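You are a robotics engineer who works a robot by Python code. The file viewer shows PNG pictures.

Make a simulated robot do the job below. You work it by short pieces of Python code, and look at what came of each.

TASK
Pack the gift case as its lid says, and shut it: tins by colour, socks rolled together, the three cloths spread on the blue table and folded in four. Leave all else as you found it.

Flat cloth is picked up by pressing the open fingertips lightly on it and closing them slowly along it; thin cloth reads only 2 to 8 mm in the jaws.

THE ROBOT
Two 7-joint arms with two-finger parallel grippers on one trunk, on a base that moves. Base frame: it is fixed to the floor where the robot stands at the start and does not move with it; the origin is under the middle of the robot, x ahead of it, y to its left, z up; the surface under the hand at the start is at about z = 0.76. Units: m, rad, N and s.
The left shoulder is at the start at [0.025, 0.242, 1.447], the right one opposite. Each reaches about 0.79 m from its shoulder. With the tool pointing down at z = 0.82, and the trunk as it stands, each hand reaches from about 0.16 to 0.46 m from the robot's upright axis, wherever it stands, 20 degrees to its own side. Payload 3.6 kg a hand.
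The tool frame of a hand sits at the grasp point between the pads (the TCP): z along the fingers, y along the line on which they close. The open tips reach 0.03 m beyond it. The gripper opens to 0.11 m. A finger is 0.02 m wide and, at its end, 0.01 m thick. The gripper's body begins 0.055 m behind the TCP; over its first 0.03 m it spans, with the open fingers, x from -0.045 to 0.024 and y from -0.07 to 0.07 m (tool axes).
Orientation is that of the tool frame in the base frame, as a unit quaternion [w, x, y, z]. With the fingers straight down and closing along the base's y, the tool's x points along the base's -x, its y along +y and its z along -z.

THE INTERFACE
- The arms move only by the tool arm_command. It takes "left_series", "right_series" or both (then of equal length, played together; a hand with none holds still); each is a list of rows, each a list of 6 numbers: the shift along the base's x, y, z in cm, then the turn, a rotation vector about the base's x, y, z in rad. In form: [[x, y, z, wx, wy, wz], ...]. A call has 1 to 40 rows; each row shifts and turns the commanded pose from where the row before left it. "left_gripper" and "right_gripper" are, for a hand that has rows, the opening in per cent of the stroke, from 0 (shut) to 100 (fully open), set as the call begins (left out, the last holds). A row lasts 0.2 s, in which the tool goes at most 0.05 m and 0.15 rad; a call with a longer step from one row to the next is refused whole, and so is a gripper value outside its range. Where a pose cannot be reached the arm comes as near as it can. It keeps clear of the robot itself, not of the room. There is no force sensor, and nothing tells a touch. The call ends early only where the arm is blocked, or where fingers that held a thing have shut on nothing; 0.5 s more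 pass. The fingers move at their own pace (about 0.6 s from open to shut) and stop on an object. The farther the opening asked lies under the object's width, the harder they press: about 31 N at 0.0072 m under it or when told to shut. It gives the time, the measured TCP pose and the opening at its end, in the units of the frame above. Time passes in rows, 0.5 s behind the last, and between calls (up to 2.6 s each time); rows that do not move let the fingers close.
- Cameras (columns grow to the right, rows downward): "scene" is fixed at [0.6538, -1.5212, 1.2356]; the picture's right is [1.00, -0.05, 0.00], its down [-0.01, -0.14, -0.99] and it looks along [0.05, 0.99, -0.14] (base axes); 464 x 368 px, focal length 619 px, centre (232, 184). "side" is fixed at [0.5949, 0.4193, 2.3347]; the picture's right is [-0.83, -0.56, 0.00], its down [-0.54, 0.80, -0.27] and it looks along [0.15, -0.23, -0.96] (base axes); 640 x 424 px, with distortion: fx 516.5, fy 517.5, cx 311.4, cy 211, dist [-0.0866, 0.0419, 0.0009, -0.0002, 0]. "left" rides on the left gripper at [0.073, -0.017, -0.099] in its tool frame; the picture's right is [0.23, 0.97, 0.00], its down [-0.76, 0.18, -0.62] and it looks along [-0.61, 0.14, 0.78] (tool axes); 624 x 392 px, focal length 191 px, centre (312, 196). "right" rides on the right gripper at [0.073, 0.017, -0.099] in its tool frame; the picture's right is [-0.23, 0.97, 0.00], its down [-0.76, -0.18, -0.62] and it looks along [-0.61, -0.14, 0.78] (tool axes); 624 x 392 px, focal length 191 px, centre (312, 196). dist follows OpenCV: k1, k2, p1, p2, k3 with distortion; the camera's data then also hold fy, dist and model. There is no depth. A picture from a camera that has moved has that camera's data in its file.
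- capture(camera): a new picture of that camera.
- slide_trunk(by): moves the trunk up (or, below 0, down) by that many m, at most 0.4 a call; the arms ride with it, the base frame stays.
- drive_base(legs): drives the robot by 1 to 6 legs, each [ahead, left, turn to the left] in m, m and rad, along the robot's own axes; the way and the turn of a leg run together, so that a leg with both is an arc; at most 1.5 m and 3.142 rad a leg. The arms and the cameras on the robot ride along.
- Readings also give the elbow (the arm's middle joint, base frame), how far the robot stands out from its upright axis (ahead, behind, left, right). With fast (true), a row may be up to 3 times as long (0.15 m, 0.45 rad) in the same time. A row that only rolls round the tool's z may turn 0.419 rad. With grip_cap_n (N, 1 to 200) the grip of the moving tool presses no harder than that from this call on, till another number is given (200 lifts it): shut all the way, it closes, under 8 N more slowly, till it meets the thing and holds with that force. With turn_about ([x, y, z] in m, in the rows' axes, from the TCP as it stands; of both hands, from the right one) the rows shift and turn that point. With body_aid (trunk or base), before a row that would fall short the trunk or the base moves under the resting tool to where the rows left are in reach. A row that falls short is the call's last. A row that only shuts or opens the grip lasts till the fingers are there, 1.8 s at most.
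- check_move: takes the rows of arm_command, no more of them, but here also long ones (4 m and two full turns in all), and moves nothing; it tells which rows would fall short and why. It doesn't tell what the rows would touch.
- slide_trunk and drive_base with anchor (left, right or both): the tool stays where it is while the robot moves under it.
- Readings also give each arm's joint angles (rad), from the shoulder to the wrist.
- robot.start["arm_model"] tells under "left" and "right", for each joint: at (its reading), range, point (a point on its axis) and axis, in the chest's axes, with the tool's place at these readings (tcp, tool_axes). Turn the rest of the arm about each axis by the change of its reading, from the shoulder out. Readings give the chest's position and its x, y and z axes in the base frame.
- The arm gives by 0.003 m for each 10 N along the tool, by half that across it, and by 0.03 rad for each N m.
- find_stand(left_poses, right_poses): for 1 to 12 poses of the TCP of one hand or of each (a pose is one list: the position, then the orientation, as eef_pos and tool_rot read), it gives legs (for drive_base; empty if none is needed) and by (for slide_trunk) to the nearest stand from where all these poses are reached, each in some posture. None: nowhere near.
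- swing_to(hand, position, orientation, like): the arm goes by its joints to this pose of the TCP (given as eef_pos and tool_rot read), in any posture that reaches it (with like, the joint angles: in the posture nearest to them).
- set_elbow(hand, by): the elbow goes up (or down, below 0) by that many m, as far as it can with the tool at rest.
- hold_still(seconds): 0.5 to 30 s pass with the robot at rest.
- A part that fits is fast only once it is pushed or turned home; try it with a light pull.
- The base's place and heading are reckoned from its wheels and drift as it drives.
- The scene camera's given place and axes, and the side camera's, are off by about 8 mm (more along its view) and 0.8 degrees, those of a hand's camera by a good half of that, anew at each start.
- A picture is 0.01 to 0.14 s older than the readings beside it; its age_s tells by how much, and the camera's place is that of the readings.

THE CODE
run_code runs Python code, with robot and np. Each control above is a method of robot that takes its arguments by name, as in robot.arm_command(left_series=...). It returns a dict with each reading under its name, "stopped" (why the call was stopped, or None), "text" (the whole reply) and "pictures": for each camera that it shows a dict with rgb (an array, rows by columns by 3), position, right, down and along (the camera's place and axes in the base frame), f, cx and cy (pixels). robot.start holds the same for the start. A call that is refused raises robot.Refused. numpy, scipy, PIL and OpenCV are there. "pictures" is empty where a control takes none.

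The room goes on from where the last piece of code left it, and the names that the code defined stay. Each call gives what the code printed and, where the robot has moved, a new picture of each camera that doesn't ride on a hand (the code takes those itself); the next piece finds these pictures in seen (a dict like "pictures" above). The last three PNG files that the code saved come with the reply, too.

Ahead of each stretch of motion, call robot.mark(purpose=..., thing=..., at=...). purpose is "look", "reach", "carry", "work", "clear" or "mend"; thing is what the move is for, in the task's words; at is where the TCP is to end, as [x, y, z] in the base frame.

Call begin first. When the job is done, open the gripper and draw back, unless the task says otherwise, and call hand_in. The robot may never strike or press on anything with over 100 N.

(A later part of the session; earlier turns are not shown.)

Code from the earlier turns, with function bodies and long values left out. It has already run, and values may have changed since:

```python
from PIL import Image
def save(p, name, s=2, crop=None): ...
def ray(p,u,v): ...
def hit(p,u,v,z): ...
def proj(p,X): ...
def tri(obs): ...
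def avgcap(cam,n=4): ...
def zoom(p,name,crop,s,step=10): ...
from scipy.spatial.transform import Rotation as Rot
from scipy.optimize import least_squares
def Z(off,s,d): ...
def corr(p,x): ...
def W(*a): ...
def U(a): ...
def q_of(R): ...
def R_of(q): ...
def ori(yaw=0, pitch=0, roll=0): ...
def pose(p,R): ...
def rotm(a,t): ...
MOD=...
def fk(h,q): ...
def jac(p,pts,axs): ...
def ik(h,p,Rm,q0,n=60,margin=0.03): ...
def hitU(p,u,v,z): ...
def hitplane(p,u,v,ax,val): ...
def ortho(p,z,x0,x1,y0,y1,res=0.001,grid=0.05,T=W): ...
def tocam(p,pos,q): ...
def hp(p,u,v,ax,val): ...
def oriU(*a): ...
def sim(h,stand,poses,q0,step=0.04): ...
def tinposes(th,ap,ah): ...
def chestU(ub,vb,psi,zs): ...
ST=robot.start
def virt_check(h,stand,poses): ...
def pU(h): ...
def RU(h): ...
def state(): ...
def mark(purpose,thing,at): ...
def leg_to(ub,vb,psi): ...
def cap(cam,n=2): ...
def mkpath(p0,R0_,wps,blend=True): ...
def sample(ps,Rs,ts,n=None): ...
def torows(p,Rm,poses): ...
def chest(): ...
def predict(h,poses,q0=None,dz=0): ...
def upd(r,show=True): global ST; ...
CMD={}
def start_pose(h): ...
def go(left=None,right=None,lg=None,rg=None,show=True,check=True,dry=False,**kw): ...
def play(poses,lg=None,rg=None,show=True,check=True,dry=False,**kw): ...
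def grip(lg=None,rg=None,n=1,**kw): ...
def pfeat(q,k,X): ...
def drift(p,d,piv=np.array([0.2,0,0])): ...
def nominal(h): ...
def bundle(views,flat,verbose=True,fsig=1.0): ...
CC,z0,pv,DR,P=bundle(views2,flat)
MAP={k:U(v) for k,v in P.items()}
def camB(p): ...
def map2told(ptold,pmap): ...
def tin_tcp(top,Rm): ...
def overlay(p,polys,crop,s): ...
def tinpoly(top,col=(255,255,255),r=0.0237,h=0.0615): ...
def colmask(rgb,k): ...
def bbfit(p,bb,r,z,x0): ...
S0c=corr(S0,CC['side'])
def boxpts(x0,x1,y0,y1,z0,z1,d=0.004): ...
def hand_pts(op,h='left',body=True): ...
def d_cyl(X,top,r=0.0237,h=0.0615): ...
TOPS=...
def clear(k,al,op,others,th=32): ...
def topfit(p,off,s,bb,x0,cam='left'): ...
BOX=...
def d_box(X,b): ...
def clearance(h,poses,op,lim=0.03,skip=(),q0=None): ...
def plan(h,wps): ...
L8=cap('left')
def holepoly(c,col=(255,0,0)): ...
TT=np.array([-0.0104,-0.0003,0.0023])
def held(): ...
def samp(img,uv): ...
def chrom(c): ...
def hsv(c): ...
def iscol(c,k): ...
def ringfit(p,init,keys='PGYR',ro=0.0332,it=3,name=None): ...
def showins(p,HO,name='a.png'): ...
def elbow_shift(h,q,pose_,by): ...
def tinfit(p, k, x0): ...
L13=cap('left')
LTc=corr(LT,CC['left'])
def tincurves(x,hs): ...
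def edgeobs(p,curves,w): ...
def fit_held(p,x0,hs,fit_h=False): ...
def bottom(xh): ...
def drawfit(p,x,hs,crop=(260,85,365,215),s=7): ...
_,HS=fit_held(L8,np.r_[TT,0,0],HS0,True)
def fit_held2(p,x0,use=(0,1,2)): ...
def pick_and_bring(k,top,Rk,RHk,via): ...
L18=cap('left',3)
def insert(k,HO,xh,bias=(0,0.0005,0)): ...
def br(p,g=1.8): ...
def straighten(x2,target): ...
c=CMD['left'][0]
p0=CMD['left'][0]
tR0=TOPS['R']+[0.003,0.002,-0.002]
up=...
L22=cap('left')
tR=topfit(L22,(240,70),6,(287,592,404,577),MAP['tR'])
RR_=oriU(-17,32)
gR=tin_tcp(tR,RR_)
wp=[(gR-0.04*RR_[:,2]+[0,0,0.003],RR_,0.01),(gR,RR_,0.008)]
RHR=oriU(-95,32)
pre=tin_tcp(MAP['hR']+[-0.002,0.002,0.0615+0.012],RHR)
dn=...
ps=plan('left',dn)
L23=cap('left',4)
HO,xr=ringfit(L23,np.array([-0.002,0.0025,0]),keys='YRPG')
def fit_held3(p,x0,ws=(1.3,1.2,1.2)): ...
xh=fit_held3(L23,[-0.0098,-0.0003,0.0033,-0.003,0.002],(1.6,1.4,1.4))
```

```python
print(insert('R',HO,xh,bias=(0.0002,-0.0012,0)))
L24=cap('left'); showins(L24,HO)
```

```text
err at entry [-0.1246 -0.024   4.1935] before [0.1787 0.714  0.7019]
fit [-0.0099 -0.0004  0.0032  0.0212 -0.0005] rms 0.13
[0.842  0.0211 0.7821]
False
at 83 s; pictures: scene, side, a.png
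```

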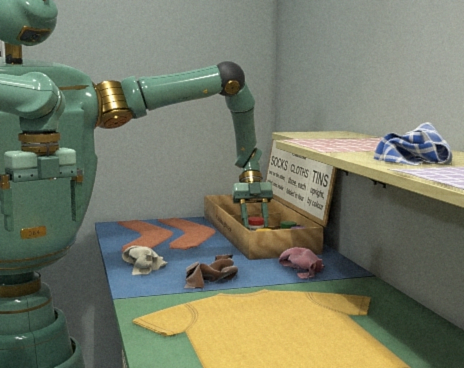

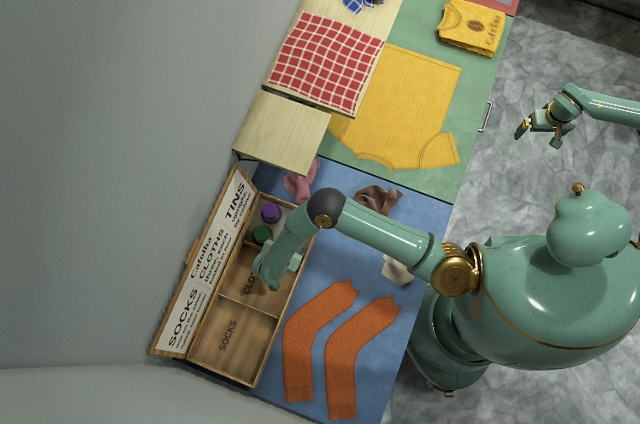

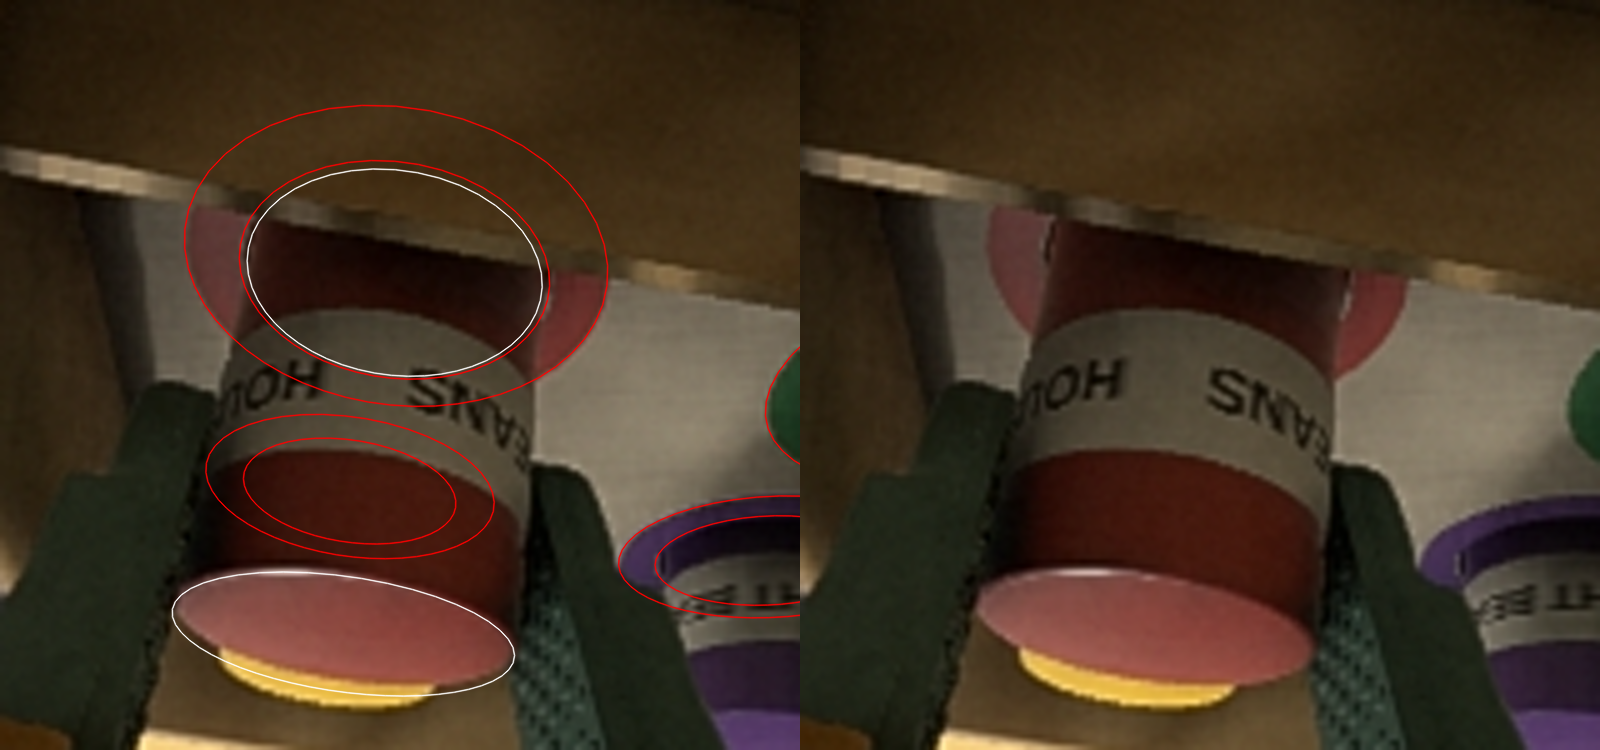

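```python
x2=fit_held2(L24,xh+[0,0,0,0.025,0])
c,Rc_=CMD['left']
Rr=Rot.from_rotvec(np.cross(Rc_@tincurves(x2,HS)[1],[0,0,1])).as_matrix(); R1=Rr@Rc_
tb=x2[:3]-0.0615*tincurves(x2,HS)[1]
def cmd_for(b): return np.array(b)-R1@tb-np.array([0.0002,0.0003,0.0008])
t=np.r_[HO['R'][:2]+[0.0003,-0.0027],0]
mark('mend','red tin',cmd_for(t+[0,0,0.777]))
go(left=[(c+[0,0,0.005],Rc_,0.005),(cmd_for(t+[0,0,0.7855]),R1,0.003,2),(cmd_for(t+[0,0,0.7775]),R1,0.0025)])
L25=cap('left',3); x3=fit_held2(L25,x2); print(bottom(x3),RU('left')@tincurves(x3,HS)[1])
showins(L25,HO)
```

```text
fit [-0.0099 -0.0004  0.0032  0.0217 -0.0009] rms 0.13
left err mm [ 0.2 -0.2  1.2] rot [-0.     0.001  0.005]
t 85.0 base [ 0.1934 -0.0128] -67.7 chest [ 0.2172 -0.0708  1.1719] out [0.55, 0.32, 0.72, 0.42]
  left [0.8435 0.0286 0.8366] z [-0.05 -0.55 -0.84] y [ 1.   -0.08 -0.  ] open 0.0456 elbow [ 0.75 -0.    1.23] q [ 2.31  1.03  2.11  1.61  0.95  1.33 -0.15]
  right [ 0.2888 -0.5087  1.0103] z [-0.01 -0.01 -1.  ] y [ 0.92  0.38 -0.01] open 0.1101 elbow [ 0.01 -0.48  1.25] q [ 2.05  0.45 -1.88  1.71 -1.81  1.64 -2.44]
fit [-0.0099 -0.0004  0.0032  0.0235 -0.0013] rms 0.11
[0.8423 0.0187 0.7779] [ 0.     -0.0013  1.    ]
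at 85 s; pictures: scene, side, a.png
```

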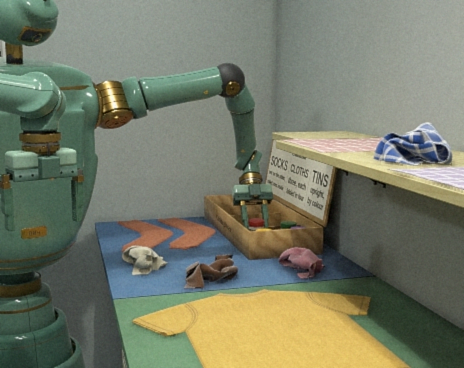

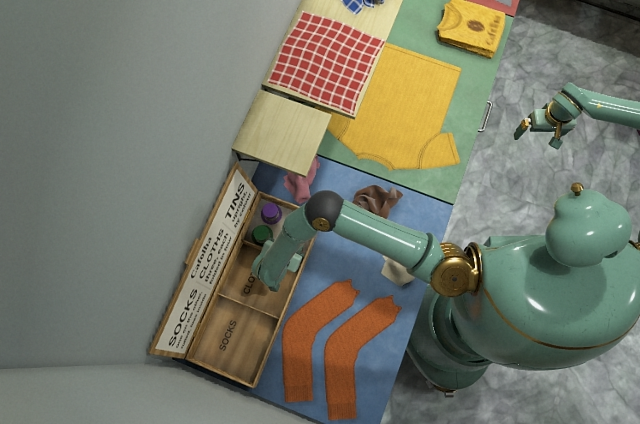

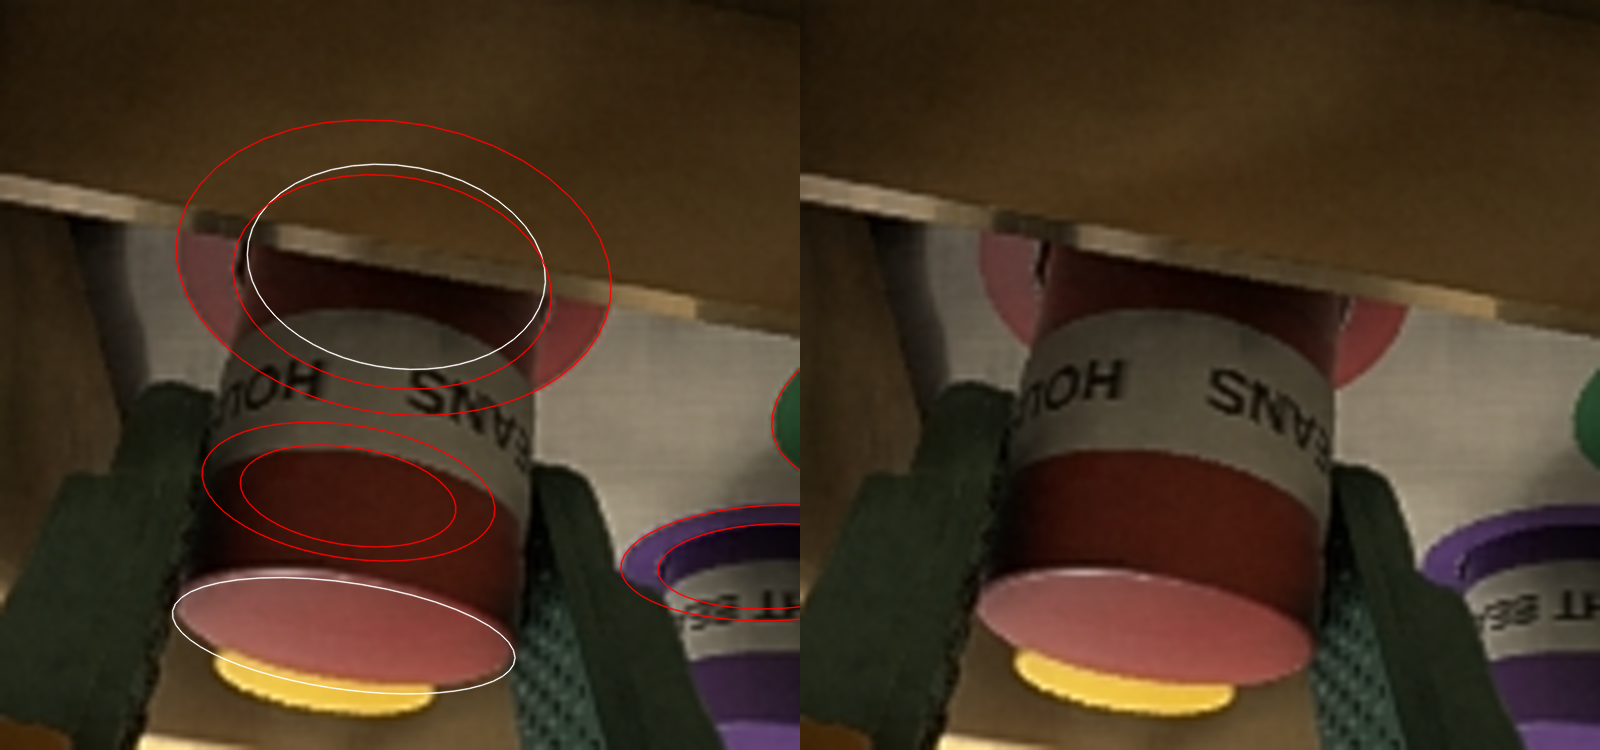

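```python
c=CMD['left'][0]
mark('carry','red tin',c+[0,0,-0.0125])
go(left=[(c+[0,0.0003,-0.0125],None,0.005)],show=False); print((pU('left')-CMD['left'][0])*1000)
mark('clear','red tin',c+[0,0.012,0.035])
grip(lg=0.055,show=False)
p0=CMD['left'][0]
go(left=[(p0+[0.002,0.012,0.05],None,0.015)])
L26=cap('left'); save(L26,'b.png',2)
Image.fromarray(ortho(S0c,0.761,0.40,0.82,-0.32,0.48,res=0.0006)).save('a.png')
```

```text
[0.2535 0.2549 1.0912]
left err mm [0.6 0.1 1.2] rot [-0.     0.001  0.005]
t 87.9 base [ 0.1934 -0.0128] -67.7 chest [ 0.2171 -0.0708  1.1719] out [0.55, 0.32, 0.73, 0.42]
  left [0.846  0.0412 0.8741] z [-0.05 -0.55 -0.84] y [ 1.   -0.08 -0.  ] open 0.0555 elbow [ 0.75 -0.01  1.25] q [ 2.37  0.97  1.96  1.64  0.89  1.45 -0.18]
  right [ 0.2888 -0.5087  1.0103] z [-0.01 -0.01 -1.  ] y [ 0.92  0.38 -0.01] open 0.1101 elbow [ 0.01 -0.48  1.25] q [ 2.05  0.45 -1.88  1.71 -1.81  1.64 -2.44]
at 88 s; pictures: scene, side, b.png, a.png
```

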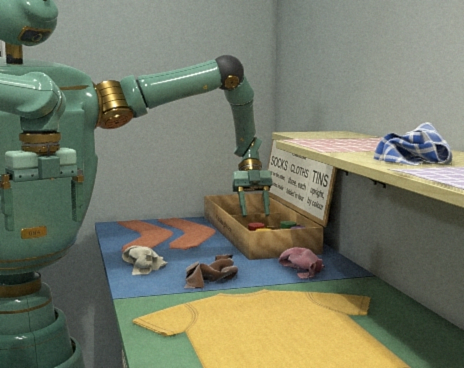

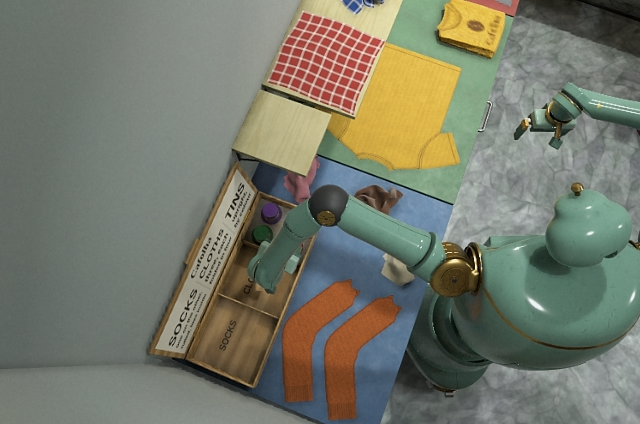

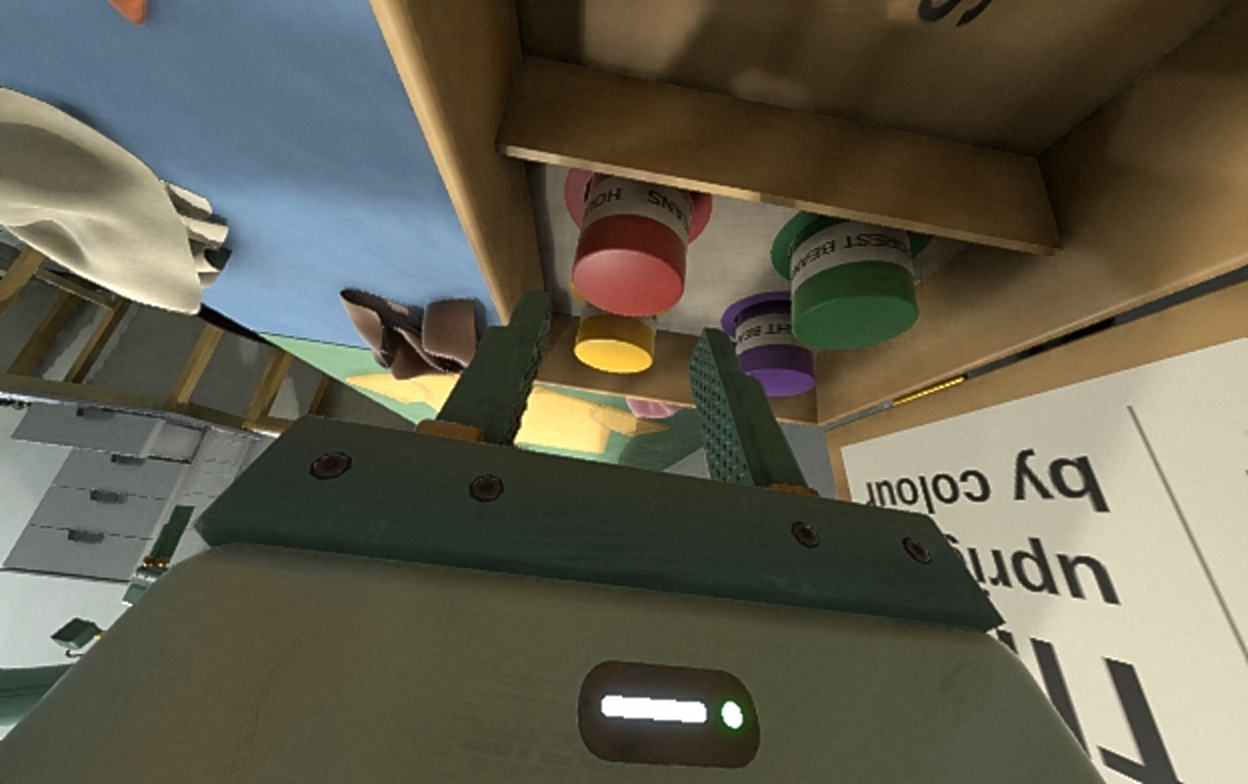

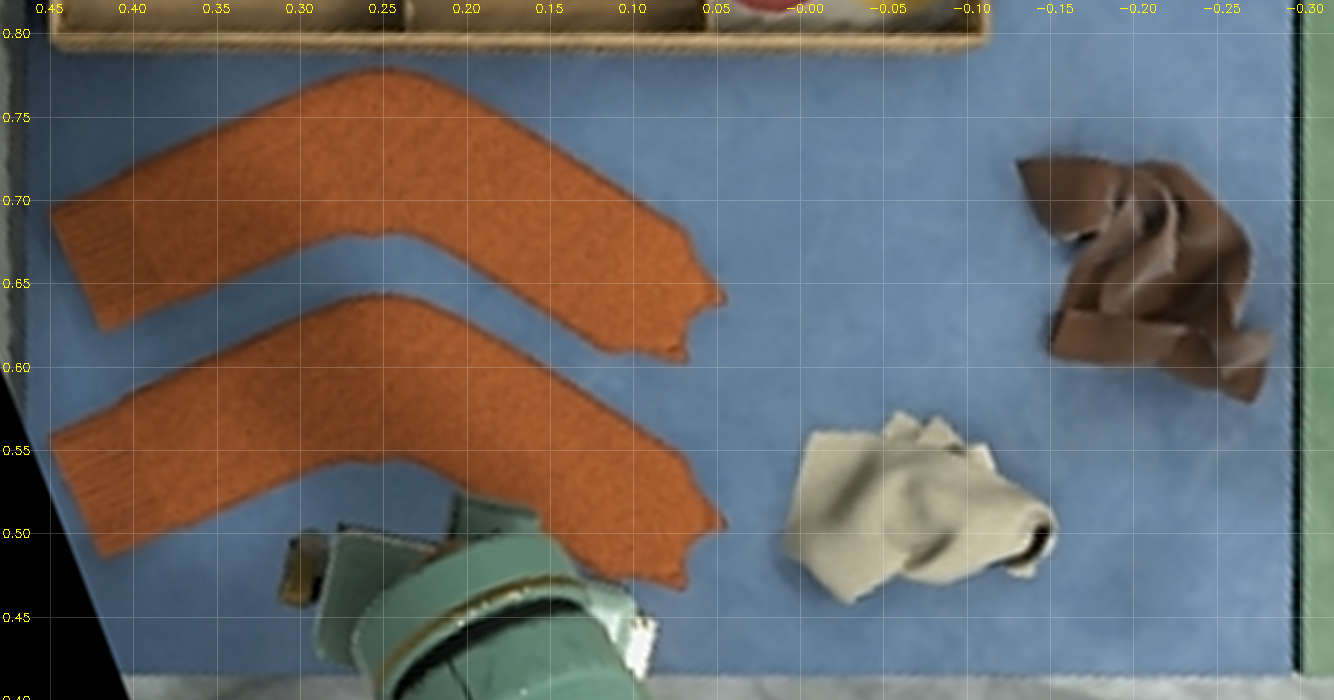

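```python
def chest_at(ub,vb,psi,zs=1.172):
    f=(1.447-zs)/0.275; Rc=Rot.from_euler('z',psi,degrees=True).as_matrix()@Rot.from_euler('y',0.0133+0.149*f).as_matrix()
    return np.array([ub,vb,zs])+Rot.from_euler('z',psi,degrees=True).apply([0.009+0.054*f,0,0]),Rc
print(chest_at(0.1934,-0.0128,-67.7)[0],chest()[0])
_chest=chest
def with_chest(cR,fn):
    global chest
    chest=lambda:cR
    try: return fn()
    finally: chest=_chest
PLb=np.array([0.673,0.396,0.79]); PRb=np.array([0.655,0.108,0.79])
for anc,yaw in (((0.70,0.22,0.93),-30),((0.68,0.28,0.93),0)):
  for stand in((0.18,0.06,0),(0.19,0.05,8)):
    ps=plan('left',[((0.83,0.09,0.93),oriU(-75,20)),(anc,oriU(yaw,0))]); o=clearance('left',ps,0.05,lim=0.05); q=o[-1][1]
    for f in np.linspace(0.1,1,10):
        s=np.array([0.1934,-0.0128,-67.7])*(1-f)+np.array(stand)*f
        (e,q,pts),=with_chest(chest_at(*s),lambda:predict('left',ps[-1:],q))
    print('  after drive',e,q.round(2),pts[3].round(2))
    ps2=sample(*mkpath(*ps[-1],[(PLb+[0,0,0.06],oriU(25)),(PLb,oriU(25)),(PLb+[-0.135,0,0.02],oriU(25))]))
    with_chest(chest_at(*stand),lambda:clearance('left',ps2,0.045,lim=0.06,q0=q,skip=('table',)))
    c,Rc=chest_at(*stand); p,Rm,_,_=fk('right',ST['right_joint angles'])
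    ps3=sample(*mkpath(Rc@p+c,Rc@Rm,[(PRb+[0,0,0.06],oriU(59)),(PRb,oriU(59))]))
    with_chest(chest_at(*stand),lambda:clearance('right',ps3,0.045,lim=0.06,skip=('table',)))
```

```text
[ 0.2173 -0.0711  1.172 ] [ 0.2171 -0.0708  1.1719]
left 10 rows; ik err 0.0 end q [2.11 0.91 1.59 2.16 1.16 1.39 0.35] elbow [ 0.75 -0.04  1.23] {('caseF', 'hand'): (0.023, 0)}
  after drive 0.0793992503334395 [ 2.13 -0.4   2.57  1.31  0.56  1.35  1.72] [0.54 0.19 1.26]
left 13 rows; ik err 0.0671 end q [ 2.02 -0.31  2.57  2.15  1.68  0.78  1.52] elbow [0.56 0.22 1.23] {('wall', 'hand'): (0.017, 7), ('wall', 'arm'): (0.029, 7)}
right 10 rows; ik err 0.0322 end q [ 1.86 -0.24 -2.47  1.3  -1.38  0.84 -3.  ] elbow [ 0.56 -0.09  1.19] {}
left 10 rows; ik err 0.0 end q [2.11 0.91 1.59 2.16 1.16 1.39 0.35] elbow [ 0.75 -0.04  1.23] {('caseF', 'hand'): (0.023, 0)}
  after drive 0.09943741536118923 [ 1.91 -0.4   2.57  0.7   0.23  1.69  1.92] [0.54 0.24 1.2 ]
left 13 rows; ik err 0.0922 end q [ 2.01 -0.4   2.57  2.04  1.53  0.82  1.64] elbow [0.54 0.23 1.23] {('wall', 'arm'): (0.012, 12), ('wall', 'hand'): (0.017, 7)}
right 9 rows; ik err 0.0001 end q [ 1.62  0.1  -2.06  1.44 -1.97  1.25 -3.  ] elbow [ 0.61 -0.14  1.12] {}
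left 14 rows; ik err 0.0 end q [2.07 1.11 1.54 2.04 1.12 1.5  0.74] elbow [0.76 0.02 1.21] {('caseF', 'hand'): (0.023, 0)}
  after drive 0.05060962825672503 [ 2.25 -0.4   2.57  1.63  0.72  1.15  2.04] [0.53 0.19 1.29]
left 9 rows; ik err 0.0285 end q [ 2.02 -0.31  2.57  2.15  1.68  0.78  1.52] elbow [0.56 0.22 1.23] {('wall', 'arm'): (0.029, 3), ('wall', 'hand'): (0.017, 3)}
right 10 rows; ik err 0.0322 end q [ 1.86 -0.24 -2.47  1.3  -1.38  0.84 -3.  ] elbow [ 0.56 -0.09  1.19] {}
left 14 rows; ik err 0.0 end q [2.07 1.11 1.54 2.04 1.12 1.5  0.74] elbow [0.76 0.02 1.21] {('caseF', 'hand'): (0.023, 0)}
  after drive 0.08118723138541509 [ 2.14 -0.4   2.57  1.32  0.56  1.35  2.09] [0.53 0.23 1.26]
left 9 rows; ik err 0.0601 end q [ 2.01 -0.4   2.57  2.04  1.53  0.82  1.64] elbow [0.54 0.23 1.23] {('wall', 'arm'): (0.012, 8), ('wall', 'hand'): (0.017, 3)}
right 9 rows; ik err 0.0001 end q [ 1.62  0.1  -2.06  1.44 -1.97  1.25 -3.  ] elbow [ 0.61 -0.14  1.12] {}
at 88 s; pictures: none, as the robot has not moved
```

```python
def allsol(h,p,Rm,n=150,seed=0):
    c,Rc=chest(); rs=np.random.default_rng(seed); rg=MOD[h]['rng']; out=[]
    for i in range(n):
        q,e=ik(h,Rc.T@(np.array(p)-c),Rc.T@Rm,rs.uniform(rg[:,0],rg[:,1]),n=50,margin=0.02)
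        if e<5e-4:
            pts=fk(h,q)[2]@Rc.T+c; s,el,w=pts[1],pts[3],pts[5]; a=(w-s)/np.linalg.norm(w-s)
            up=np.array([0,0,1.])-a[2]*a; up/=np.linalg.norm(up); lf=np.cross(up,a)
            out.append((np.degrees(np.arctan2((el-s)@lf,(el-s)@up)),q,el))
    return sorted(out,key=lambda x:(x[1][5]>0,x[0]))
def showsol(h,p,Rm,step=20):
    last=None
    for sw,q,el in allsol(h,p,Rm):
        key=(q[5]>0,round(sw/step))
        if key!=last: print('  sw',round(sw),q.round(2),el.round(2))
        last=key
CH2=chest_at(0.18,0.06,0)
print('left sock'); with_chest(CH2,lambda:showsol('left',PLb,oriU(25)))
print('left centre'); with_chest(CH2,lambda:showsol('left',(0.58,0.12,0.79),oriU(0)))
print('right sock'); with_chest(CH2,lambda:showsol('right',PRb,oriU(59)))
print('right centre'); with_chest(CH2,lambda:showsol('right',(0.58,-0.05,0.79),oriU(0)))
```

```text
left sock
  sw -175 [ 0.56  0.03  0.27  1.59  0.99 -2.61  1.22] [0.41 0.32 0.89]
  sw -161 [ 0.62 -0.13  0.46  1.59  0.67 -2.52  0.95] [0.42 0.27 0.9 ]
  sw -150 [ 0.69 -0.24  0.61  1.59  0.42 -2.41  0.73] [0.44 0.24 0.92]
  sw -53 [ 1.82 -0.36  2.35  1.59 -1.41 -0.96 -0.47] [0.56 0.21 1.17]
  sw -50 [ 1.85 -0.33  2.4   1.59 -1.47 -0.91 -0.48] [0.56 0.22 1.18]
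  sw 32 [-1.13  2.55  0.37  1.59  2.15 -0.66  1.22] [0.52 0.47 1.22]
  sw 51 [ 1.87  0.79 -2.44  1.59  1.93 -0.93  1.39] [0.5  0.51 1.18]
  sw 74 [ 1.52  0.94 -1.88  1.59  1.78 -1.29  1.5 ] [0.46 0.54 1.12]
  sw 115 [ 0.77  0.82 -0.76  1.59  1.6  -1.93  1.57] [0.41 0.52 0.99]
  sw 138 [ 0.58  0.58 -0.35  1.59  1.49 -2.26  1.56] [0.4  0.47 0.94]
  sw 155 [ 0.53  0.38 -0.1   1.59  1.38 -2.47  1.51] [0.39 0.41 0.91]
  sw 180 [ 0.54  0.09  0.21  1.59  1.08 -2.62  1.29] [0.4  0.33 0.89]
  sw -170 [ 0.57 -0.02  0.33  1.59  1.92  2.59  2.16] [0.41 0.3  0.89]
  sw -170 [ 0.58 -0.03  0.34  1.59  1.91  2.59  2.15] [0.41 0.3  0.89]
  sw -138 [ 0.78 -0.35  0.78  1.59  1.65  2.26  2.01] [0.45 0.21 0.94]
  sw -46 [ 1.88 -0.29  2.47  1.59  1.16  0.84  2.21] [0.57 0.23 1.19]
  sw 32 [-1.13  2.55  0.37  1.59 -1.32  0.66 -2.26] [0.52 0.47 1.22]
  sw 68 [ 1.64  0.91 -2.06  1.59 -1.97  1.18 -2.31] [0.47 0.53 1.14]
  sw 71 [ 1.59  0.93 -1.98  1.59 -2.02  1.23 -2.33] [0.47 0.54 1.13]
  sw 99 [ 1.01  0.93 -1.15  1.59 -2.5   1.68 -2.61] [0.43 0.54 1.04]
  sw 110 [ 0.83  0.86 -0.87  1.59 -2.7   1.85 -2.75] [0.41 0.52 1.01]
  sw 145 [ 0.55  0.5  -0.24  1.59  2.84  2.35  2.93] [0.39 0.45 0.92]
  sw 156 [ 0.53  0.38 -0.1   1.59  2.59  2.47  2.72] [0.39 0.41 0.91]
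left centre
  sw -168 [ 0.29 -0.25 -0.39  1.83  1.02 -2.78  1.56] [0.33 0.21 0.88]
  sw 37 [ 1.98 -0.02 -2.55  1.83  1.79 -0.66  1.86] [0.57 0.28 1.22]
  sw 56 [ 1.82  0.17 -2.33  1.83  1.71 -0.97  1.94] [0.57 0.33 1.18]
  sw 72 [ 1.64  0.3  -2.1   1.83  1.66 -1.25  1.97] [0.56 0.37 1.13]
  sw 92 [ 1.38  0.39 -1.78  1.83  1.62 -1.59  1.99] [0.54 0.4  1.06]
  sw 123 [ 0.94  0.38 -1.27  1.83  1.57 -2.1   2.01] [0.48 0.39 0.96]
  sw 152 [ 0.59  0.18 -0.83  1.83  1.51 -2.58  1.99] [0.41 0.34 0.89]
  sw -167 [ 0.28 -0.27 -0.38  1.83  1.71  2.77  2.24] [0.32 0.21 0.88]
  sw 38 [ 1.98 -0.02 -2.55  1.83 -1.69  0.66 -1.62] [0.57 0.28 1.22]
  sw 50 [ 1.87  0.11 -2.4   1.83 -1.88  0.88 -1.68] [0.57 0.32 1.19]
  sw 81 [ 1.53  0.35 -1.96  1.83 -2.3   1.41 -1.96] [0.56 0.38 1.1 ]
  sw 100 [ 1.27  0.41 -1.65  1.83 -2.58  1.72 -2.19] [0.53 0.4  1.03]
  sw 111 [ 1.11  0.41 -1.47  1.83 -2.77  1.9  -2.36] [0.51 0.4  1.  ]
  sw 142 [ 0.7   0.27 -0.98  1.83  2.84  2.42 -2.98] [0.43 0.36 0.91]
  sw 155 [ 0.56  0.16 -0.8   1.83  2.5   2.61  2.98] [0.4  0.33 0.89]
right sock
  sw -176 [ 0.7  -0.31 -0.6   1.23  0.94 -2.33  0.52] [ 0.43 -0.07  0.93]
  sw -170 [ 0.73 -0.27 -0.67  1.23  1.03 -2.32  0.57] [ 0.44 -0.08  0.93]
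  sw -131 [ 1.04 -0.04 -1.2   1.23  1.46 -2.02  0.75] [ 0.51 -0.14  0.98]
  sw -123 [ 1.11 -0.02 -1.31  1.23  1.52 -1.94  0.76] [ 0.52 -0.15  0.99]
  sw -110 [ 1.24  0.   -1.5   1.23  1.63 -1.77  0.76] [ 0.54 -0.15  1.02]
  sw -69 [ 1.62 -0.08 -2.08  1.23  1.97 -1.25  0.65] [ 0.57 -0.13  1.12]
  sw 176 [ 0.66 -0.38 -0.5   1.23  0.8  -2.34  0.43] [ 0.42 -0.05  0.93]
  sw -179 [ 0.68 -0.34 -0.56  1.23  2.3   2.34  1.9 ] [ 0.43 -0.06  0.93]
  sw -167 [ 0.75 -0.24 -0.71  1.23  2.52  2.31  2.04] [ 0.45 -0.09  0.93]
  sw -122 [ 1.12 -0.02 -1.33  1.23 -2.84  1.92  2.66] [ 0.52 -0.15  1.  ]
  sw -107 [ 1.26  0.   -1.54  1.23 -2.56  1.74  2.83] [ 0.54 -0.15  1.03]
  sw 176 [ 0.66 -0.38 -0.49  1.23  2.21  2.33  1.84] [ 0.42 -0.05  0.93]
right centre
  sw -163 [ 0.41  0.14 -0.57  1.92  1.52 -2.8   1.9 ] [ 0.36 -0.21  0.87]
  sw -147 [ 0.56  0.32 -0.78  1.92  1.55 -2.54  1.92] [ 0.4  -0.26  0.9 ]
  sw -120 [ 0.91  0.52 -1.22  1.92  1.58 -2.07  1.93] [ 0.46 -0.31  0.97]
  sw -106 [ 1.13  0.56 -1.49  1.92  1.59 -1.83  1.93] [ 0.49 -0.32  1.01]
  sw -90 [ 1.38  0.55 -1.8   1.92  1.6  -1.56  1.92] [ 0.52 -0.32  1.07]
  sw -55 [ 1.84  0.31 -2.37  1.92  1.63 -0.96  1.89] [ 0.57 -0.26  1.18]
  sw -41 [ 1.96  0.17 -2.55  1.92  1.66 -0.72  1.87] [ 0.57 -0.22  1.22]
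  sw 156 [ 0.22 -0.38 -0.15  1.92  0.73 -2.68  1.13] [ 0.31 -0.06  0.88]
  sw -150 [ 0.53  0.28 -0.73  1.92  2.57  2.59  2.95] [ 0.39 -0.25  0.89]
  sw -149 [ 0.54  0.29 -0.75  1.92  2.6   2.57  2.98] [ 0.39 -0.25  0.89]
  sw -113 [ 1.01  0.55 -1.34  1.92 -2.84  1.96 -2.5 ] [ 0.48 -0.32  0.99]
  sw -108 [ 1.08  0.56 -1.43  1.92 -2.76  1.88 -2.42] [ 0.49 -0.32  1.  ]
  sw -82 [ 1.5   0.52 -1.94  1.92 -2.35  1.42 -2.04] [ 0.54 -0.31  1.09]
  sw -68 [ 1.7   0.43 -2.18  1.92 -2.17  1.18 -1.88] [ 0.56 -0.29  1.14]
  sw -49 [ 1.9   0.25 -2.45  1.92 -1.94  0.85 -1.7 ] [ 0.57 -0.24  1.2 ]
  sw 163 [ 0.24 -0.28 -0.22  1.92  1.62  2.79  2.03] [ 0.31 -0.09  0.87]
at 88 s; pictures: none, as the robot has not moved
```

```python
STAND2=(0.193,-0.013,3); CH2=chest_at(*STAND2)
def jointpath_clear(h,q0,q1,op=0.05):
    c,Rc=chest(); hp_=hand_pts(op,h); best={}; tr=[]
    for f in np.linspace(0,1,25):
        p,Rm,pts,_=fk(h,np.array(q0)*(1-f)+np.array(q1)*f); p=Rc@p+c; Rm=Rc@Rm; pts=pts@Rc.T+c; tr.append(p)
        A=np.vstack([np.linspace(pts[a],pts[b],6) for a,b in((1,3),(3,4),(4,5))]); X=hp_@Rm.T+p
        for k,b in BOX.items():
            for nm,d in(('arm',d_box(A,b).min()-0.045),('hand',d_box(X,b).min())):
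                kk=(k[:3] if k.startswith('lid') else k,nm)
                if d<0.08 and d<best.get(kk,(9,0))[0]: best[kk]=(round(float(d),3),round(float(f),2))
    tr=np.array(tr); t=np.linspace(tr[0],tr[-1],25)
    print('  joint path',best,'dev',np.linalg.norm(tr-t,axis=1).max().round(2),'len',np.linalg.norm(np.diff(tr,axis=0),axis=1).sum().round(2),'zmin',tr[:,2].min().round(2))
anc=np.array([0.62,0.2,1.0]); Ranc=oriU(-15,15)
sols=[s for s in allsol('left',anc,Ranc,300) if s[1][5]<0]
last=None
for sw,q,el in sols:
    if round(sw/25)==last: continue
    last=round(sw/25); print('sw',round(sw),q.round(2),el.round(2)); jointpath_clear('left',ST['left_joint angles'],q)
    em=0
    for f in np.linspace(0.1,1,10):
        s=np.array([0.1934,-0.0128,-67.7])*(1-f)+np.array(STAND2)*f
        (e,q,pts),=with_chest(chest_at(*s),lambda:predict('left',[(anc,Ranc)],q)); em=max(em,e)
    print('  after drive',round(em,3),q.round(2),pts[3].round(2))
    ps2=sample(*mkpath(anc,Ranc,[(PLb+[0,0,0.06],oriU(25)),(PLb,oriU(25)),(PLb+[-0.135,0,0.0],oriU(25))]))
    with_chest(CH2,lambda:clearance('left',ps2,0.045,lim=0.06,q0=q,skip=('table',)))
```

```text
at 88 s; pictures: none, as the robot has not moved
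```

```python
def try_anchor(anc,Ranc):
    anc=np.array(anc,float); print('ANCHOR',anc)
    sols=[s for s in allsol('left',anc,Ranc,200) if s[1][5]<0]; last=None
    for sw,q,el in sols:
        if round(sw/40)==last: continue
        last=round(sw/40); print('sw',round(sw),q.round(2),el.round(2)); jointpath_clear('left',ST['left_joint angles'],q)
        em=0
        for f in np.linspace(0.1,1,10):
            s=np.array([0.1934,-0.0128,-67.7])*(1-f)+np.array(STAND2)*f
            (e,q,pts),=with_chest(chest_at(*s),lambda:predict('left',[(anc,Ranc)],q)); em=max(em,e)
        print('  after drive',round(em,3),q.round(2),pts[3].round(2))
        ps2=sample(*mkpath(anc,Ranc,[(PLb+[0,0,0.06],oriU(25)),(PLb,oriU(25)),(PLb+[-0.135,0,0.0],oriU(25))]))
        with_chest(CH2,lambda:clearance('left',ps2,0.045,lim=0.06,q0=q,skip=('table',)))
try_anchor((0.72,0.1,0.95),oriU(-20,15))
try_anchor((0.68,-0.05,0.95),oriU(-40,10))
```

```text
ANCHOR [0.72 0.1  0.95]
sw -115 [ 1.23  0.43  1.75  2.46  0.23 -2.84 -0.67] [ 0.68 -0.16  1.03]
  joint path {('caseF', 'hand'): (-0.003, 0.04), ('table', 'hand'): (0.06, 0.08), ('shelf', 'arm'): (0.066, 0.62)} dev 0.3 len 0.84 zmin 0.85
  after drive 0.033 [ 0.73 -0.4  -0.09  1.75  1.01 -2.86  0.98] [0.45 0.12 0.94]
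left 13 rows; ik err 0.0138 end q [ 0.41 -0.21  0.72  2.01  0.85 -2.77  0.75] elbow [0.36 0.19 0.88] {('wall', 'hand'): (0.017, 8), ('wall', 'arm'): (0.029, 8)}
sw -95 [ 1.59  0.49  1.73  2.46 -0.43 -2.18 -1.34] [ 0.7  -0.17  1.13]
  joint path {('caseF', 'hand'): (-0.004, 0.04), ('table', 'hand'): (0.061, 0.12), ('shelf', 'arm'): (0.08, 0.79)} dev 0.26 len 0.69 zmin 0.86
  after drive 0.129 [ 2.09 -0.4   2.57  1.11 -1.66 -1.39 -0.48] [0.55 0.14 1.25]
left 13 rows; ik err 0.1104 end q [ 1.98 -0.07  2.57  2.01 -1.19 -0.68 -1.35] elbow [0.57 0.24 1.22] {('wall', 'hand'): (0.017, 8), ('wall', 'arm'): (0.029, 12)}
sw -50 [ 2.4   0.57  1.64  2.46 -1.02 -1.21 -1.99] [ 0.7  -0.1   1.32]
  joint path {('caseF', 'hand'): (-0.004, 0.12), ('table', 'hand'): (0.069, 0.12)} dev 0.2 len 0.49 zmin 0.86
  after drive 0.129 [ 2.09 -0.4   2.57  1.11 -1.66 -1.39 -0.48] [0.55 0.14 1.25]
left 13 rows; ik err 0.1104 end q [ 1.98 -0.07  2.57  2.01 -1.19 -0.68 -1.35] elbow [0.57 0.24 1.22] {('wall', 'hand'): (0.017, 8), ('wall', 'arm'): (0.029, 12)}
sw 103 [-1.13  0.32  1.45  2.46  1.84 -1.84  1.05] [0.46 0.31 1.09]
  joint path {('caseF', 'hand'): (-0.002, 0.04), ('table', 'hand'): (0.065, 0.08), ('shelf', 'arm'): (0.059, 0.25), ('wall', 'hand'): (0.047, 0.33), ('shelf', 'hand'): (0.05, 0.83)} dev 0.46 len 1.45 zmin 0.86
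  after drive 0.033 [-1.15  2.57  1.15  1.87  1.8  -1.18  1.24] [0.52 0.39 1.23]
left 13 rows; ik err 0.0128 end q [-0.92  2.21  0.14  2.01  1.53 -0.61  1.51] elbow [0.43 0.49 1.23] {('wall', 'arm'): (-0.064, 12), ('wall', 'hand'): (0.017, 8)}
ANCHOR [ 0.68 -0.05  0.95]
at 88 s; pictures: none, as the robot has not moved
```

```python
c1,Rc1=chest(); c2,Rc2=CH2
def to1(p,Rm): return c1+Rc1@Rc2.T@(np.array(p)-c2), Rc1@Rc2.T@Rm
lift=plan('left',[((0.78,0.03,0.98),oriU(-80,25))]); o=clearance('left',lift,0.055); qL=o[-1][1]
for tgt,Rt in(((0.66,0.27,0.95),oriU(0,10)),((0.68,0.30,0.95),oriU(10,15))):
    p,Rm=to1(tgt,Rt); print('TARGET',p); last=None
    for sw,q,el in [s for s in allsol('left',p,Rm,200) if s[1][5]<0]:
        if round(sw/25)==last: continue
        last=round(sw/25); print('sw',round(sw),q.round(2),el.round(2)); jointpath_clear('left',qL,q)
        ps2=sample(*mkpath(tgt,Rt,[(PLb+[0,0,0.06],oriU(25)),(PLb,oriU(25)),(PLb+[-0.135,0,0.0],oriU(25))]))
        with_chest(CH2,lambda:clearance('left',ps2,0.045,lim=0.06,q0=q,skip=('table',)))
```

```text
left 4 rows; ik err 0.0 end q [ 2.46  0.54  1.67  2.16  0.97  1.5  -0.13] elbow [ 0.69 -0.1   1.33] {}
TARGET [ 0.6146 -0.3598  0.9499]
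sw 40 [-0.65  2.55  0.42  2.02  1.99 -0.79  1.19] [ 0.68 -0.13  1.33]
  joint path {('wall', 'hand'): (0.012, 0.29)} dev 0.75 len 2.2 zmin 0.95
left 9 rows; ik err 0.0001 end q [-0.91  2.39 -0.    2.01  1.51 -0.39  1.53] elbow [0.46 0.46 1.25] {('wall', 'arm'): (-0.032, 8), ('wall', 'hand'): (0.017, 4)}
sw 66 [-0.94  2.26  0.87  2.02  1.89 -1.25  1.38] [ 0.73 -0.1   1.25]
  joint path {('wall', 'hand'): (0.018, 0.29)} dev 0.73 len 2.15 zmin 0.95
left 9 rows; ik err 0.0002 end q [-0.92  2.22  0.13  2.01  1.53 -0.6   1.51] elbow [0.43 0.49 1.23] {('wall', 'arm'): (-0.063, 8), ('wall', 'hand'): (0.017, 4)}
sw 97 [ 1.47  1.   -1.35  2.02  1.88 -1.85  1.54] [ 0.75 -0.08  1.12]
  joint path {('wall', 'hand'): (0.079, 0.29), ('shelf', 'arm'): (0.059, 1.0)} dev 0.73 len 2.08 zmin 0.95
left 9 rows; ik err 0.0 end q [ 1.02  1.36 -1.43  2.01  1.56 -1.34  1.49] elbow [0.32 0.53 1.11] {('wall', 'arm'): (-0.11, 8), ('wall', 'hand'): (0.017, 4)}
sw 125 [ 0.94  0.77 -0.65  2.02  2.   -2.48  1.76] [ 0.71 -0.09  1.02]
  joint path {('shelf', 'arm'): (0.076, 0.71)} dev 0.68 len 1.93 zmin 0.95
left 9 rows; ik err 0.0001 end q [ 0.08  0.94 -0.15  2.01  1.56 -2.    1.48] elbow [0.26 0.48 0.98] {('wall', 'arm'): (-0.057, 8), ('wall', 'hand'): (0.017, 4)}
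TARGET [ 0.6495 -0.3688  0.9498]
sw 38 [-0.63  2.55  0.34  1.99  1.87 -0.72  1.37] [ 0.68 -0.13  1.33]
  joint path {('wall', 'hand'): (0.014, 0.29)} dev 0.75 len 2.21 zmin 0.95
left 9 rows; ik err 0.0001 end q [-0.91  2.37  0.01  2.01  1.52 -0.41  1.53] elbow [0.46 0.46 1.25] {('wall', 'arm'): (-0.036, 8), ('wall', 'hand'): (0.017, 3)}
sw 63 [-0.9   2.24  0.79  1.99  1.78 -1.18  1.51] [ 0.74 -0.09  1.25]
  joint path {('wall', 'hand'): (0.02, 0.29), ('shelf2', 'hand'): (0.07, 0.96)} dev 0.73 len 2.15 zmin 0.95
left 9 rows; ik err 0.0001 end q [-0.93  2.19  0.16  2.01  1.54 -0.63  1.51] elbow [0.43 0.49 1.23] {('wall', 'arm'): (-0.068, 8), ('wall', 'hand'): (0.017, 3)}
sw 92 [ 1.55  1.04 -1.47  1.99  1.76 -1.72  1.61] [ 0.75 -0.07  1.14]
  joint path {('wall', 'hand'): (0.075, 0.29), ('shelf', 'arm'): (0.061, 1.0), ('shelf2', 'arm'): (0.079, 1.0)} dev 0.75 len 2.12 zmin 0.95
left 9 rows; ik err 0.0 end q [ 1.15  1.36 -1.58  2.01  1.56 -1.31  1.49] elbow [0.32 0.54 1.12] {('wall', 'arm'): (-0.11, 8), ('wall', 'hand'): (0.017, 3)}
sw 127 [ 0.87  0.77 -0.55  1.99  1.84 -2.44  1.77] [ 0.7  -0.08  1.01]
  joint path {('shelf', 'arm'): (0.076, 0.71), ('shelf2', 'hand'): (0.077, 0.92)} dev 0.67 len 1.92 zmin 0.95
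left 9 rows; ik err 0.0001 end q [ 0.07  0.93 -0.14  2.01  1.56 -2.01  1.48] elbow [0.26 0.48 0.98] {('wall', 'arm'): (-0.056, 8), ('wall', 'hand'): (0.017, 3)}
sw 139 [ 0.78  0.63 -0.38  1.99  1.94 -2.74  1.89] [ 0.67 -0.09  0.97]
  joint path {('shelf2', 'hand'): (0.071, 0.92)} dev 0.65 len 1.86 zmin 0.95
left 9 rows; ik err 0.0001 end q [ 0.09  0.45  0.2   2.01  1.57 -2.62  1.48] elbow [0.26 0.37 0.89] {('wall', 'arm'): (0.012, 0), ('wall', 'hand'): (0.017, 3)}
at 88 s; pictures: none, as the robot has not moved
```

```python
def try2(anc,Ranc,by,stand,Rpin):
    anc=np.array(anc,float); CH=chest_at(*stand); print('ANCHOR',anc,by,stand)
    ps=plan('left',[((0.83,0.08,0.93),oriU(-80,25)),(anc,Ranc)]); o=clearance('left',ps,0.05,lim=0.02); q=o[-1][1]
    q=elbow_shift('left',q,ps[-1],by); c,Rc=chest(); print('  elbow',q.round(2),(Rc@fk('left',q)[2][3]+c).round(2)); em=0; zm=9
    for f in np.linspace(0.05,1,20):
        s=np.array([0.1934,-0.0128,-67.7])*(1-f)+np.array(stand)*f
        (e,q,pts),=with_chest(chest_at(*s),lambda:predict('left',[(anc,Ranc)],q)); em=max(em,e); zm=min(zm,pts[3][2])
    print('  after drive',round(em,3),q.round(2),pts[3].round(2),round(zm,2))
    ps2=sample(*mkpath(anc,Ranc,[(PLb+[0,0,0.06],Rpin),(PLb,Rpin),(PLb+[-0.135,0,0.0],Rpin)]))
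    o=with_chest(CH,lambda:clearance('left',ps2,0.045,lim=0.06,q0=q,skip=('table',)))
for anc,Ra in(((0.75,0.3,0.9),oriU(-10,10)),((0.72,0.33,0.87),oriU(10,0))):
    for by in(-0.2,-0.35):
        try2(anc,Ra,by,(0.193,-0.013,0),oriU(25,0))
try2((0.72,0.33,0.87),oriU(10,0),-0.001,(0.193,0.04,-20),oriU(25,0))
try2((0.72,0.33,0.87),oriU(10,0),-0.001,(0.193,0.02,-12),oriU(25,0))
```

```text
ANCHOR [0.75 0.3  0.9 ] -0.2 (0.193, -0.013, 0)
left 12 rows; ik err 0.0 end q [2.14 1.2  1.58 1.83 1.27 1.46 0.65] elbow [0.76 0.04 1.2 ] {}
  elbow [0.69 0.88 2.24 1.83 1.26 2.56 0.36] [0.71 0.03 1.  ]
  after drive 0.0 [ 0.9  -0.25  0.54  1.62  1.56  2.63  1.3 ] [0.5  0.17 0.96] 0.95
left 10 rows; ik err 0.0001 end q [ 0.37 -0.17  0.75  2.04  1.55  2.86  1.41] elbow [0.36 0.2  0.87] {('caseF', 'hand'): (0.045, 0), ('wall', 'hand'): (0.017, 4), ('wall', 'arm'): (0.029, 4)}
ANCHOR [0.75 0.3  0.9 ] -0.35 (0.193, -0.013, 0)
left 12 rows; ik err 0.0 end q [2.14 1.2  1.58 1.83 1.27 1.46 0.65] elbow [0.76 0.04 1.2 ] {}
  elbow [0.49 0.77 2.24 1.83 1.08 2.97 0.13] [0.68 0.04 0.97]
  after drive 0.0 [ 0.84 -0.13  0.39  1.62  1.61  2.79  1.31] [0.49 0.2  0.94] 0.94
left 10 rows; ik err 0.0001 end q [ 0.37 -0.17  0.75  2.04  1.55  2.86  1.41] elbow [0.36 0.2  0.87] {('caseF', 'hand'): (0.045, 0), ('wall', 'hand'): (0.017, 4), ('wall', 'arm'): (0.029, 4)}
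ANCHOR [0.72 0.33 0.87] -0.2 (0.193, -0.013, 0)
left 15 rows; ik err 0.0 end q [2.   1.3  1.73 1.71 1.17 1.35 1.12] elbow [0.75 0.07 1.18] {}
  elbow [0.51 0.83 2.35 1.71 1.28 2.48 0.8 ] [0.69 0.05 0.98]
  after drive 0.0 [ 0.96 -0.3   0.75  1.55  1.36  2.55  1.53] [0.51 0.15 0.97] 0.96
left 7 rows; ik err 0.0001 end q [ 0.52 -0.3   0.92  2.04  1.56  2.61  1.42] elbow [0.4  0.16 0.89] {('wall', 'hand'): (0.017, 2), ('wall', 'arm'): (0.029, 2)}
ANCHOR [0.72 0.33 0.87] -0.35 (0.193, -0.013, 0)
left 15 rows; ik err 0.0 end q [2.   1.3  1.73 1.71 1.17 1.35 1.12] elbow [0.75 0.07 1.18] {}
  elbow [0.29 0.68 2.3  1.71 1.14 2.95 0.57] [0.65 0.08 0.94]
  after drive 0.0 [ 0.86 -0.17  0.54  1.55  1.32  2.86  1.42] [0.49 0.19 0.95] 0.94
left 7 rows; ik err 0.0001 end q [ 0.37 -0.17  0.75  2.04  1.55  2.86  1.41] elbow [0.36 0.2  0.87] {('wall', 'hand'): (0.017, 2), ('wall', 'arm'): (0.029, 2)}
ANCHOR [0.72 0.33 0.87] -0.001 (0.193, 0.04, -20)
left 15 rows; ik err 0.0 end q [2.   1.3  1.73 1.71 1.17 1.35 1.12] elbow [0.75 0.07 1.18] {}
  elbow [1.99 1.3  1.75 1.71 1.18 1.35 1.12] [0.75 0.07 1.18]
  after drive 0.0 [ 1.99 -0.15  2.21  1.91  1.21  1.08  1.71] [0.63 0.11 1.23] 1.18
left 7 rows; ik err 0.0 end q [1.75 0.16 2.36 2.27 1.82 1.15 1.02] elbow [0.66 0.2  1.15] {('wall', 'hand'): (0.017, 2), ('wall', 'arm'): (0.029, 2)}
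ANCHOR [0.72 0.33 0.87] -0.001 (0.193, 0.02, -12)
left 15 rows; ik err 0.0 end q [2.   1.3  1.73 1.71 1.17 1.35 1.12] elbow [0.75 0.07 1.18] {}
  elbow [1.99 1.3  1.75 1.71 1.18 1.35 1.12] [0.75 0.07 1.18]
  after drive 0.0 [ 1.97 -0.26  2.23  1.79  1.14  1.11  1.81] [0.61 0.12 1.22] 1.19
left 7 rows; ik err 0.0 end q [1.79 0.   2.36 2.2  1.76 1.08 1.16] elbow [0.63 0.19 1.16] {('wall', 'hand'): (0.017, 2), ('wall', 'arm'): (0.029, 2)}
at 88 s; pictures: none, as the robot has not moved
```

```python
anc=np.array([0.71,0.33,0.88]); Ranc=oriU(10,0)
mark('reach','sock',PLb)
go(left=[((0.83,0.09,0.925),oriU(-80,25),0.03),((0.76,0.24,0.92),oriU(-35,12),0.035),(anc,Ranc,0.03)],lg=0.045)
ez=U(ST['left_elbow'])[2]
r=upd(robot.set_elbow(hand='left',by=float(0.985-ez)))
```

```text
left err mm [1.  0.6 1.9] rot [ 0.002 -0.     0.007]
t 91.5 base [ 0.1934 -0.0128] -67.7 chest [ 0.2171 -0.0709  1.1719] out [0.55, 0.32, 0.67, 0.42]
  left [0.711  0.3306 0.8819] z [ 0.  0. -1.] y [-0.18  0.98  0.  ] open 0.045 elbow [0.75 0.07 1.18] q [2.03 1.29 1.67 1.74 1.16 1.38 1.09]
  right [ 0.2887 -0.5089  1.0102] z [-0.01 -0.01 -1.  ] y [ 0.92  0.38 -0.01] open 0.1101 elbow [ 0.01 -0.48  1.25] q [ 2.05  0.45 -1.88  1.71 -1.81  1.64 -2.44]
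t 93.8 base [ 0.1934 -0.0128] -67.7 chest [ 0.2169 -0.0706  1.1721] out [0.55, 0.32, 0.67, 0.42]
  left [0.7106 0.33   0.8819] z [ 0.  0. -1.] y [-0.18  0.98  0.  ] open 0.045 elbow [0.7  0.05 0.99] q [0.55 0.88 2.35 1.75 1.23 2.46 0.74]
  right [ 0.2888 -0.5086  1.0107] z [-0.01 -0.01 -1.  ] y [ 0.92  0.38 -0.01] open 0.1101 elbow [ 0.01 -0.48  1.25] q [ 2.05  0.45 -1.88  1.71 -1.81  1.64 -2.44]
at 94 s; pictures: scene, side
```

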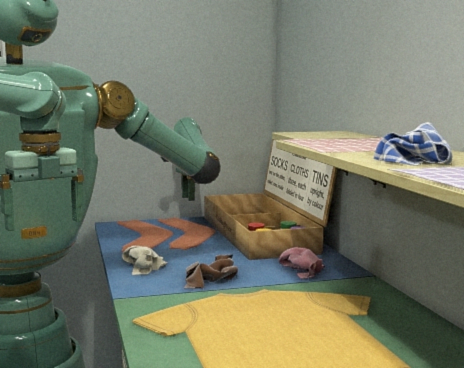

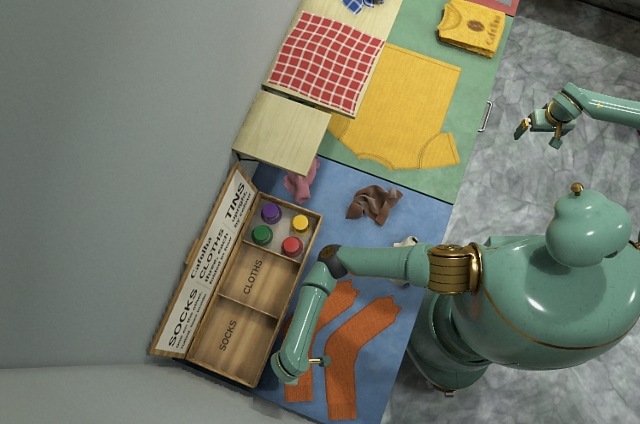

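```python
leg=leg_to(0.19,-0.005,2); print(leg)
r=upd(robot.drive_base(legs=[leg],anchor='left')); CMD.clear()
L27=cap('left'); R27=cap('right'); save(L27,'a.png',2); save(R27,'b.png',2)
```

```text
[-0.007544535064819667, 0.004956617895982551, 1.215877544342951]
t 104.0 base [ 0.1889 -0.0098] 1.8 chest [ 0.2504 -0.0076  1.1713] out [0.58, 0.31, 0.38, 0.42]
  left [0.7112 0.3288 0.8819] z [ 0.01  0.   -1.  ] y [-0.18  0.98  0.  ] open 0.045 elbow [0.5  0.16 0.97] q [ 0.96 -0.33  0.69  1.56  1.31  2.61  1.51]
  right [ 0.6855 -0.0932  1.0101] z [ 0.   -0.01 -1.  ] y [-0.03  1.   -0.01] open 0.1101 elbow [ 0.56 -0.35  1.25] q [ 2.05  0.45 -1.88  1.72 -1.81  1.65 -2.44]
at 104 s; pictures: scene, side, a.png, b.png
```

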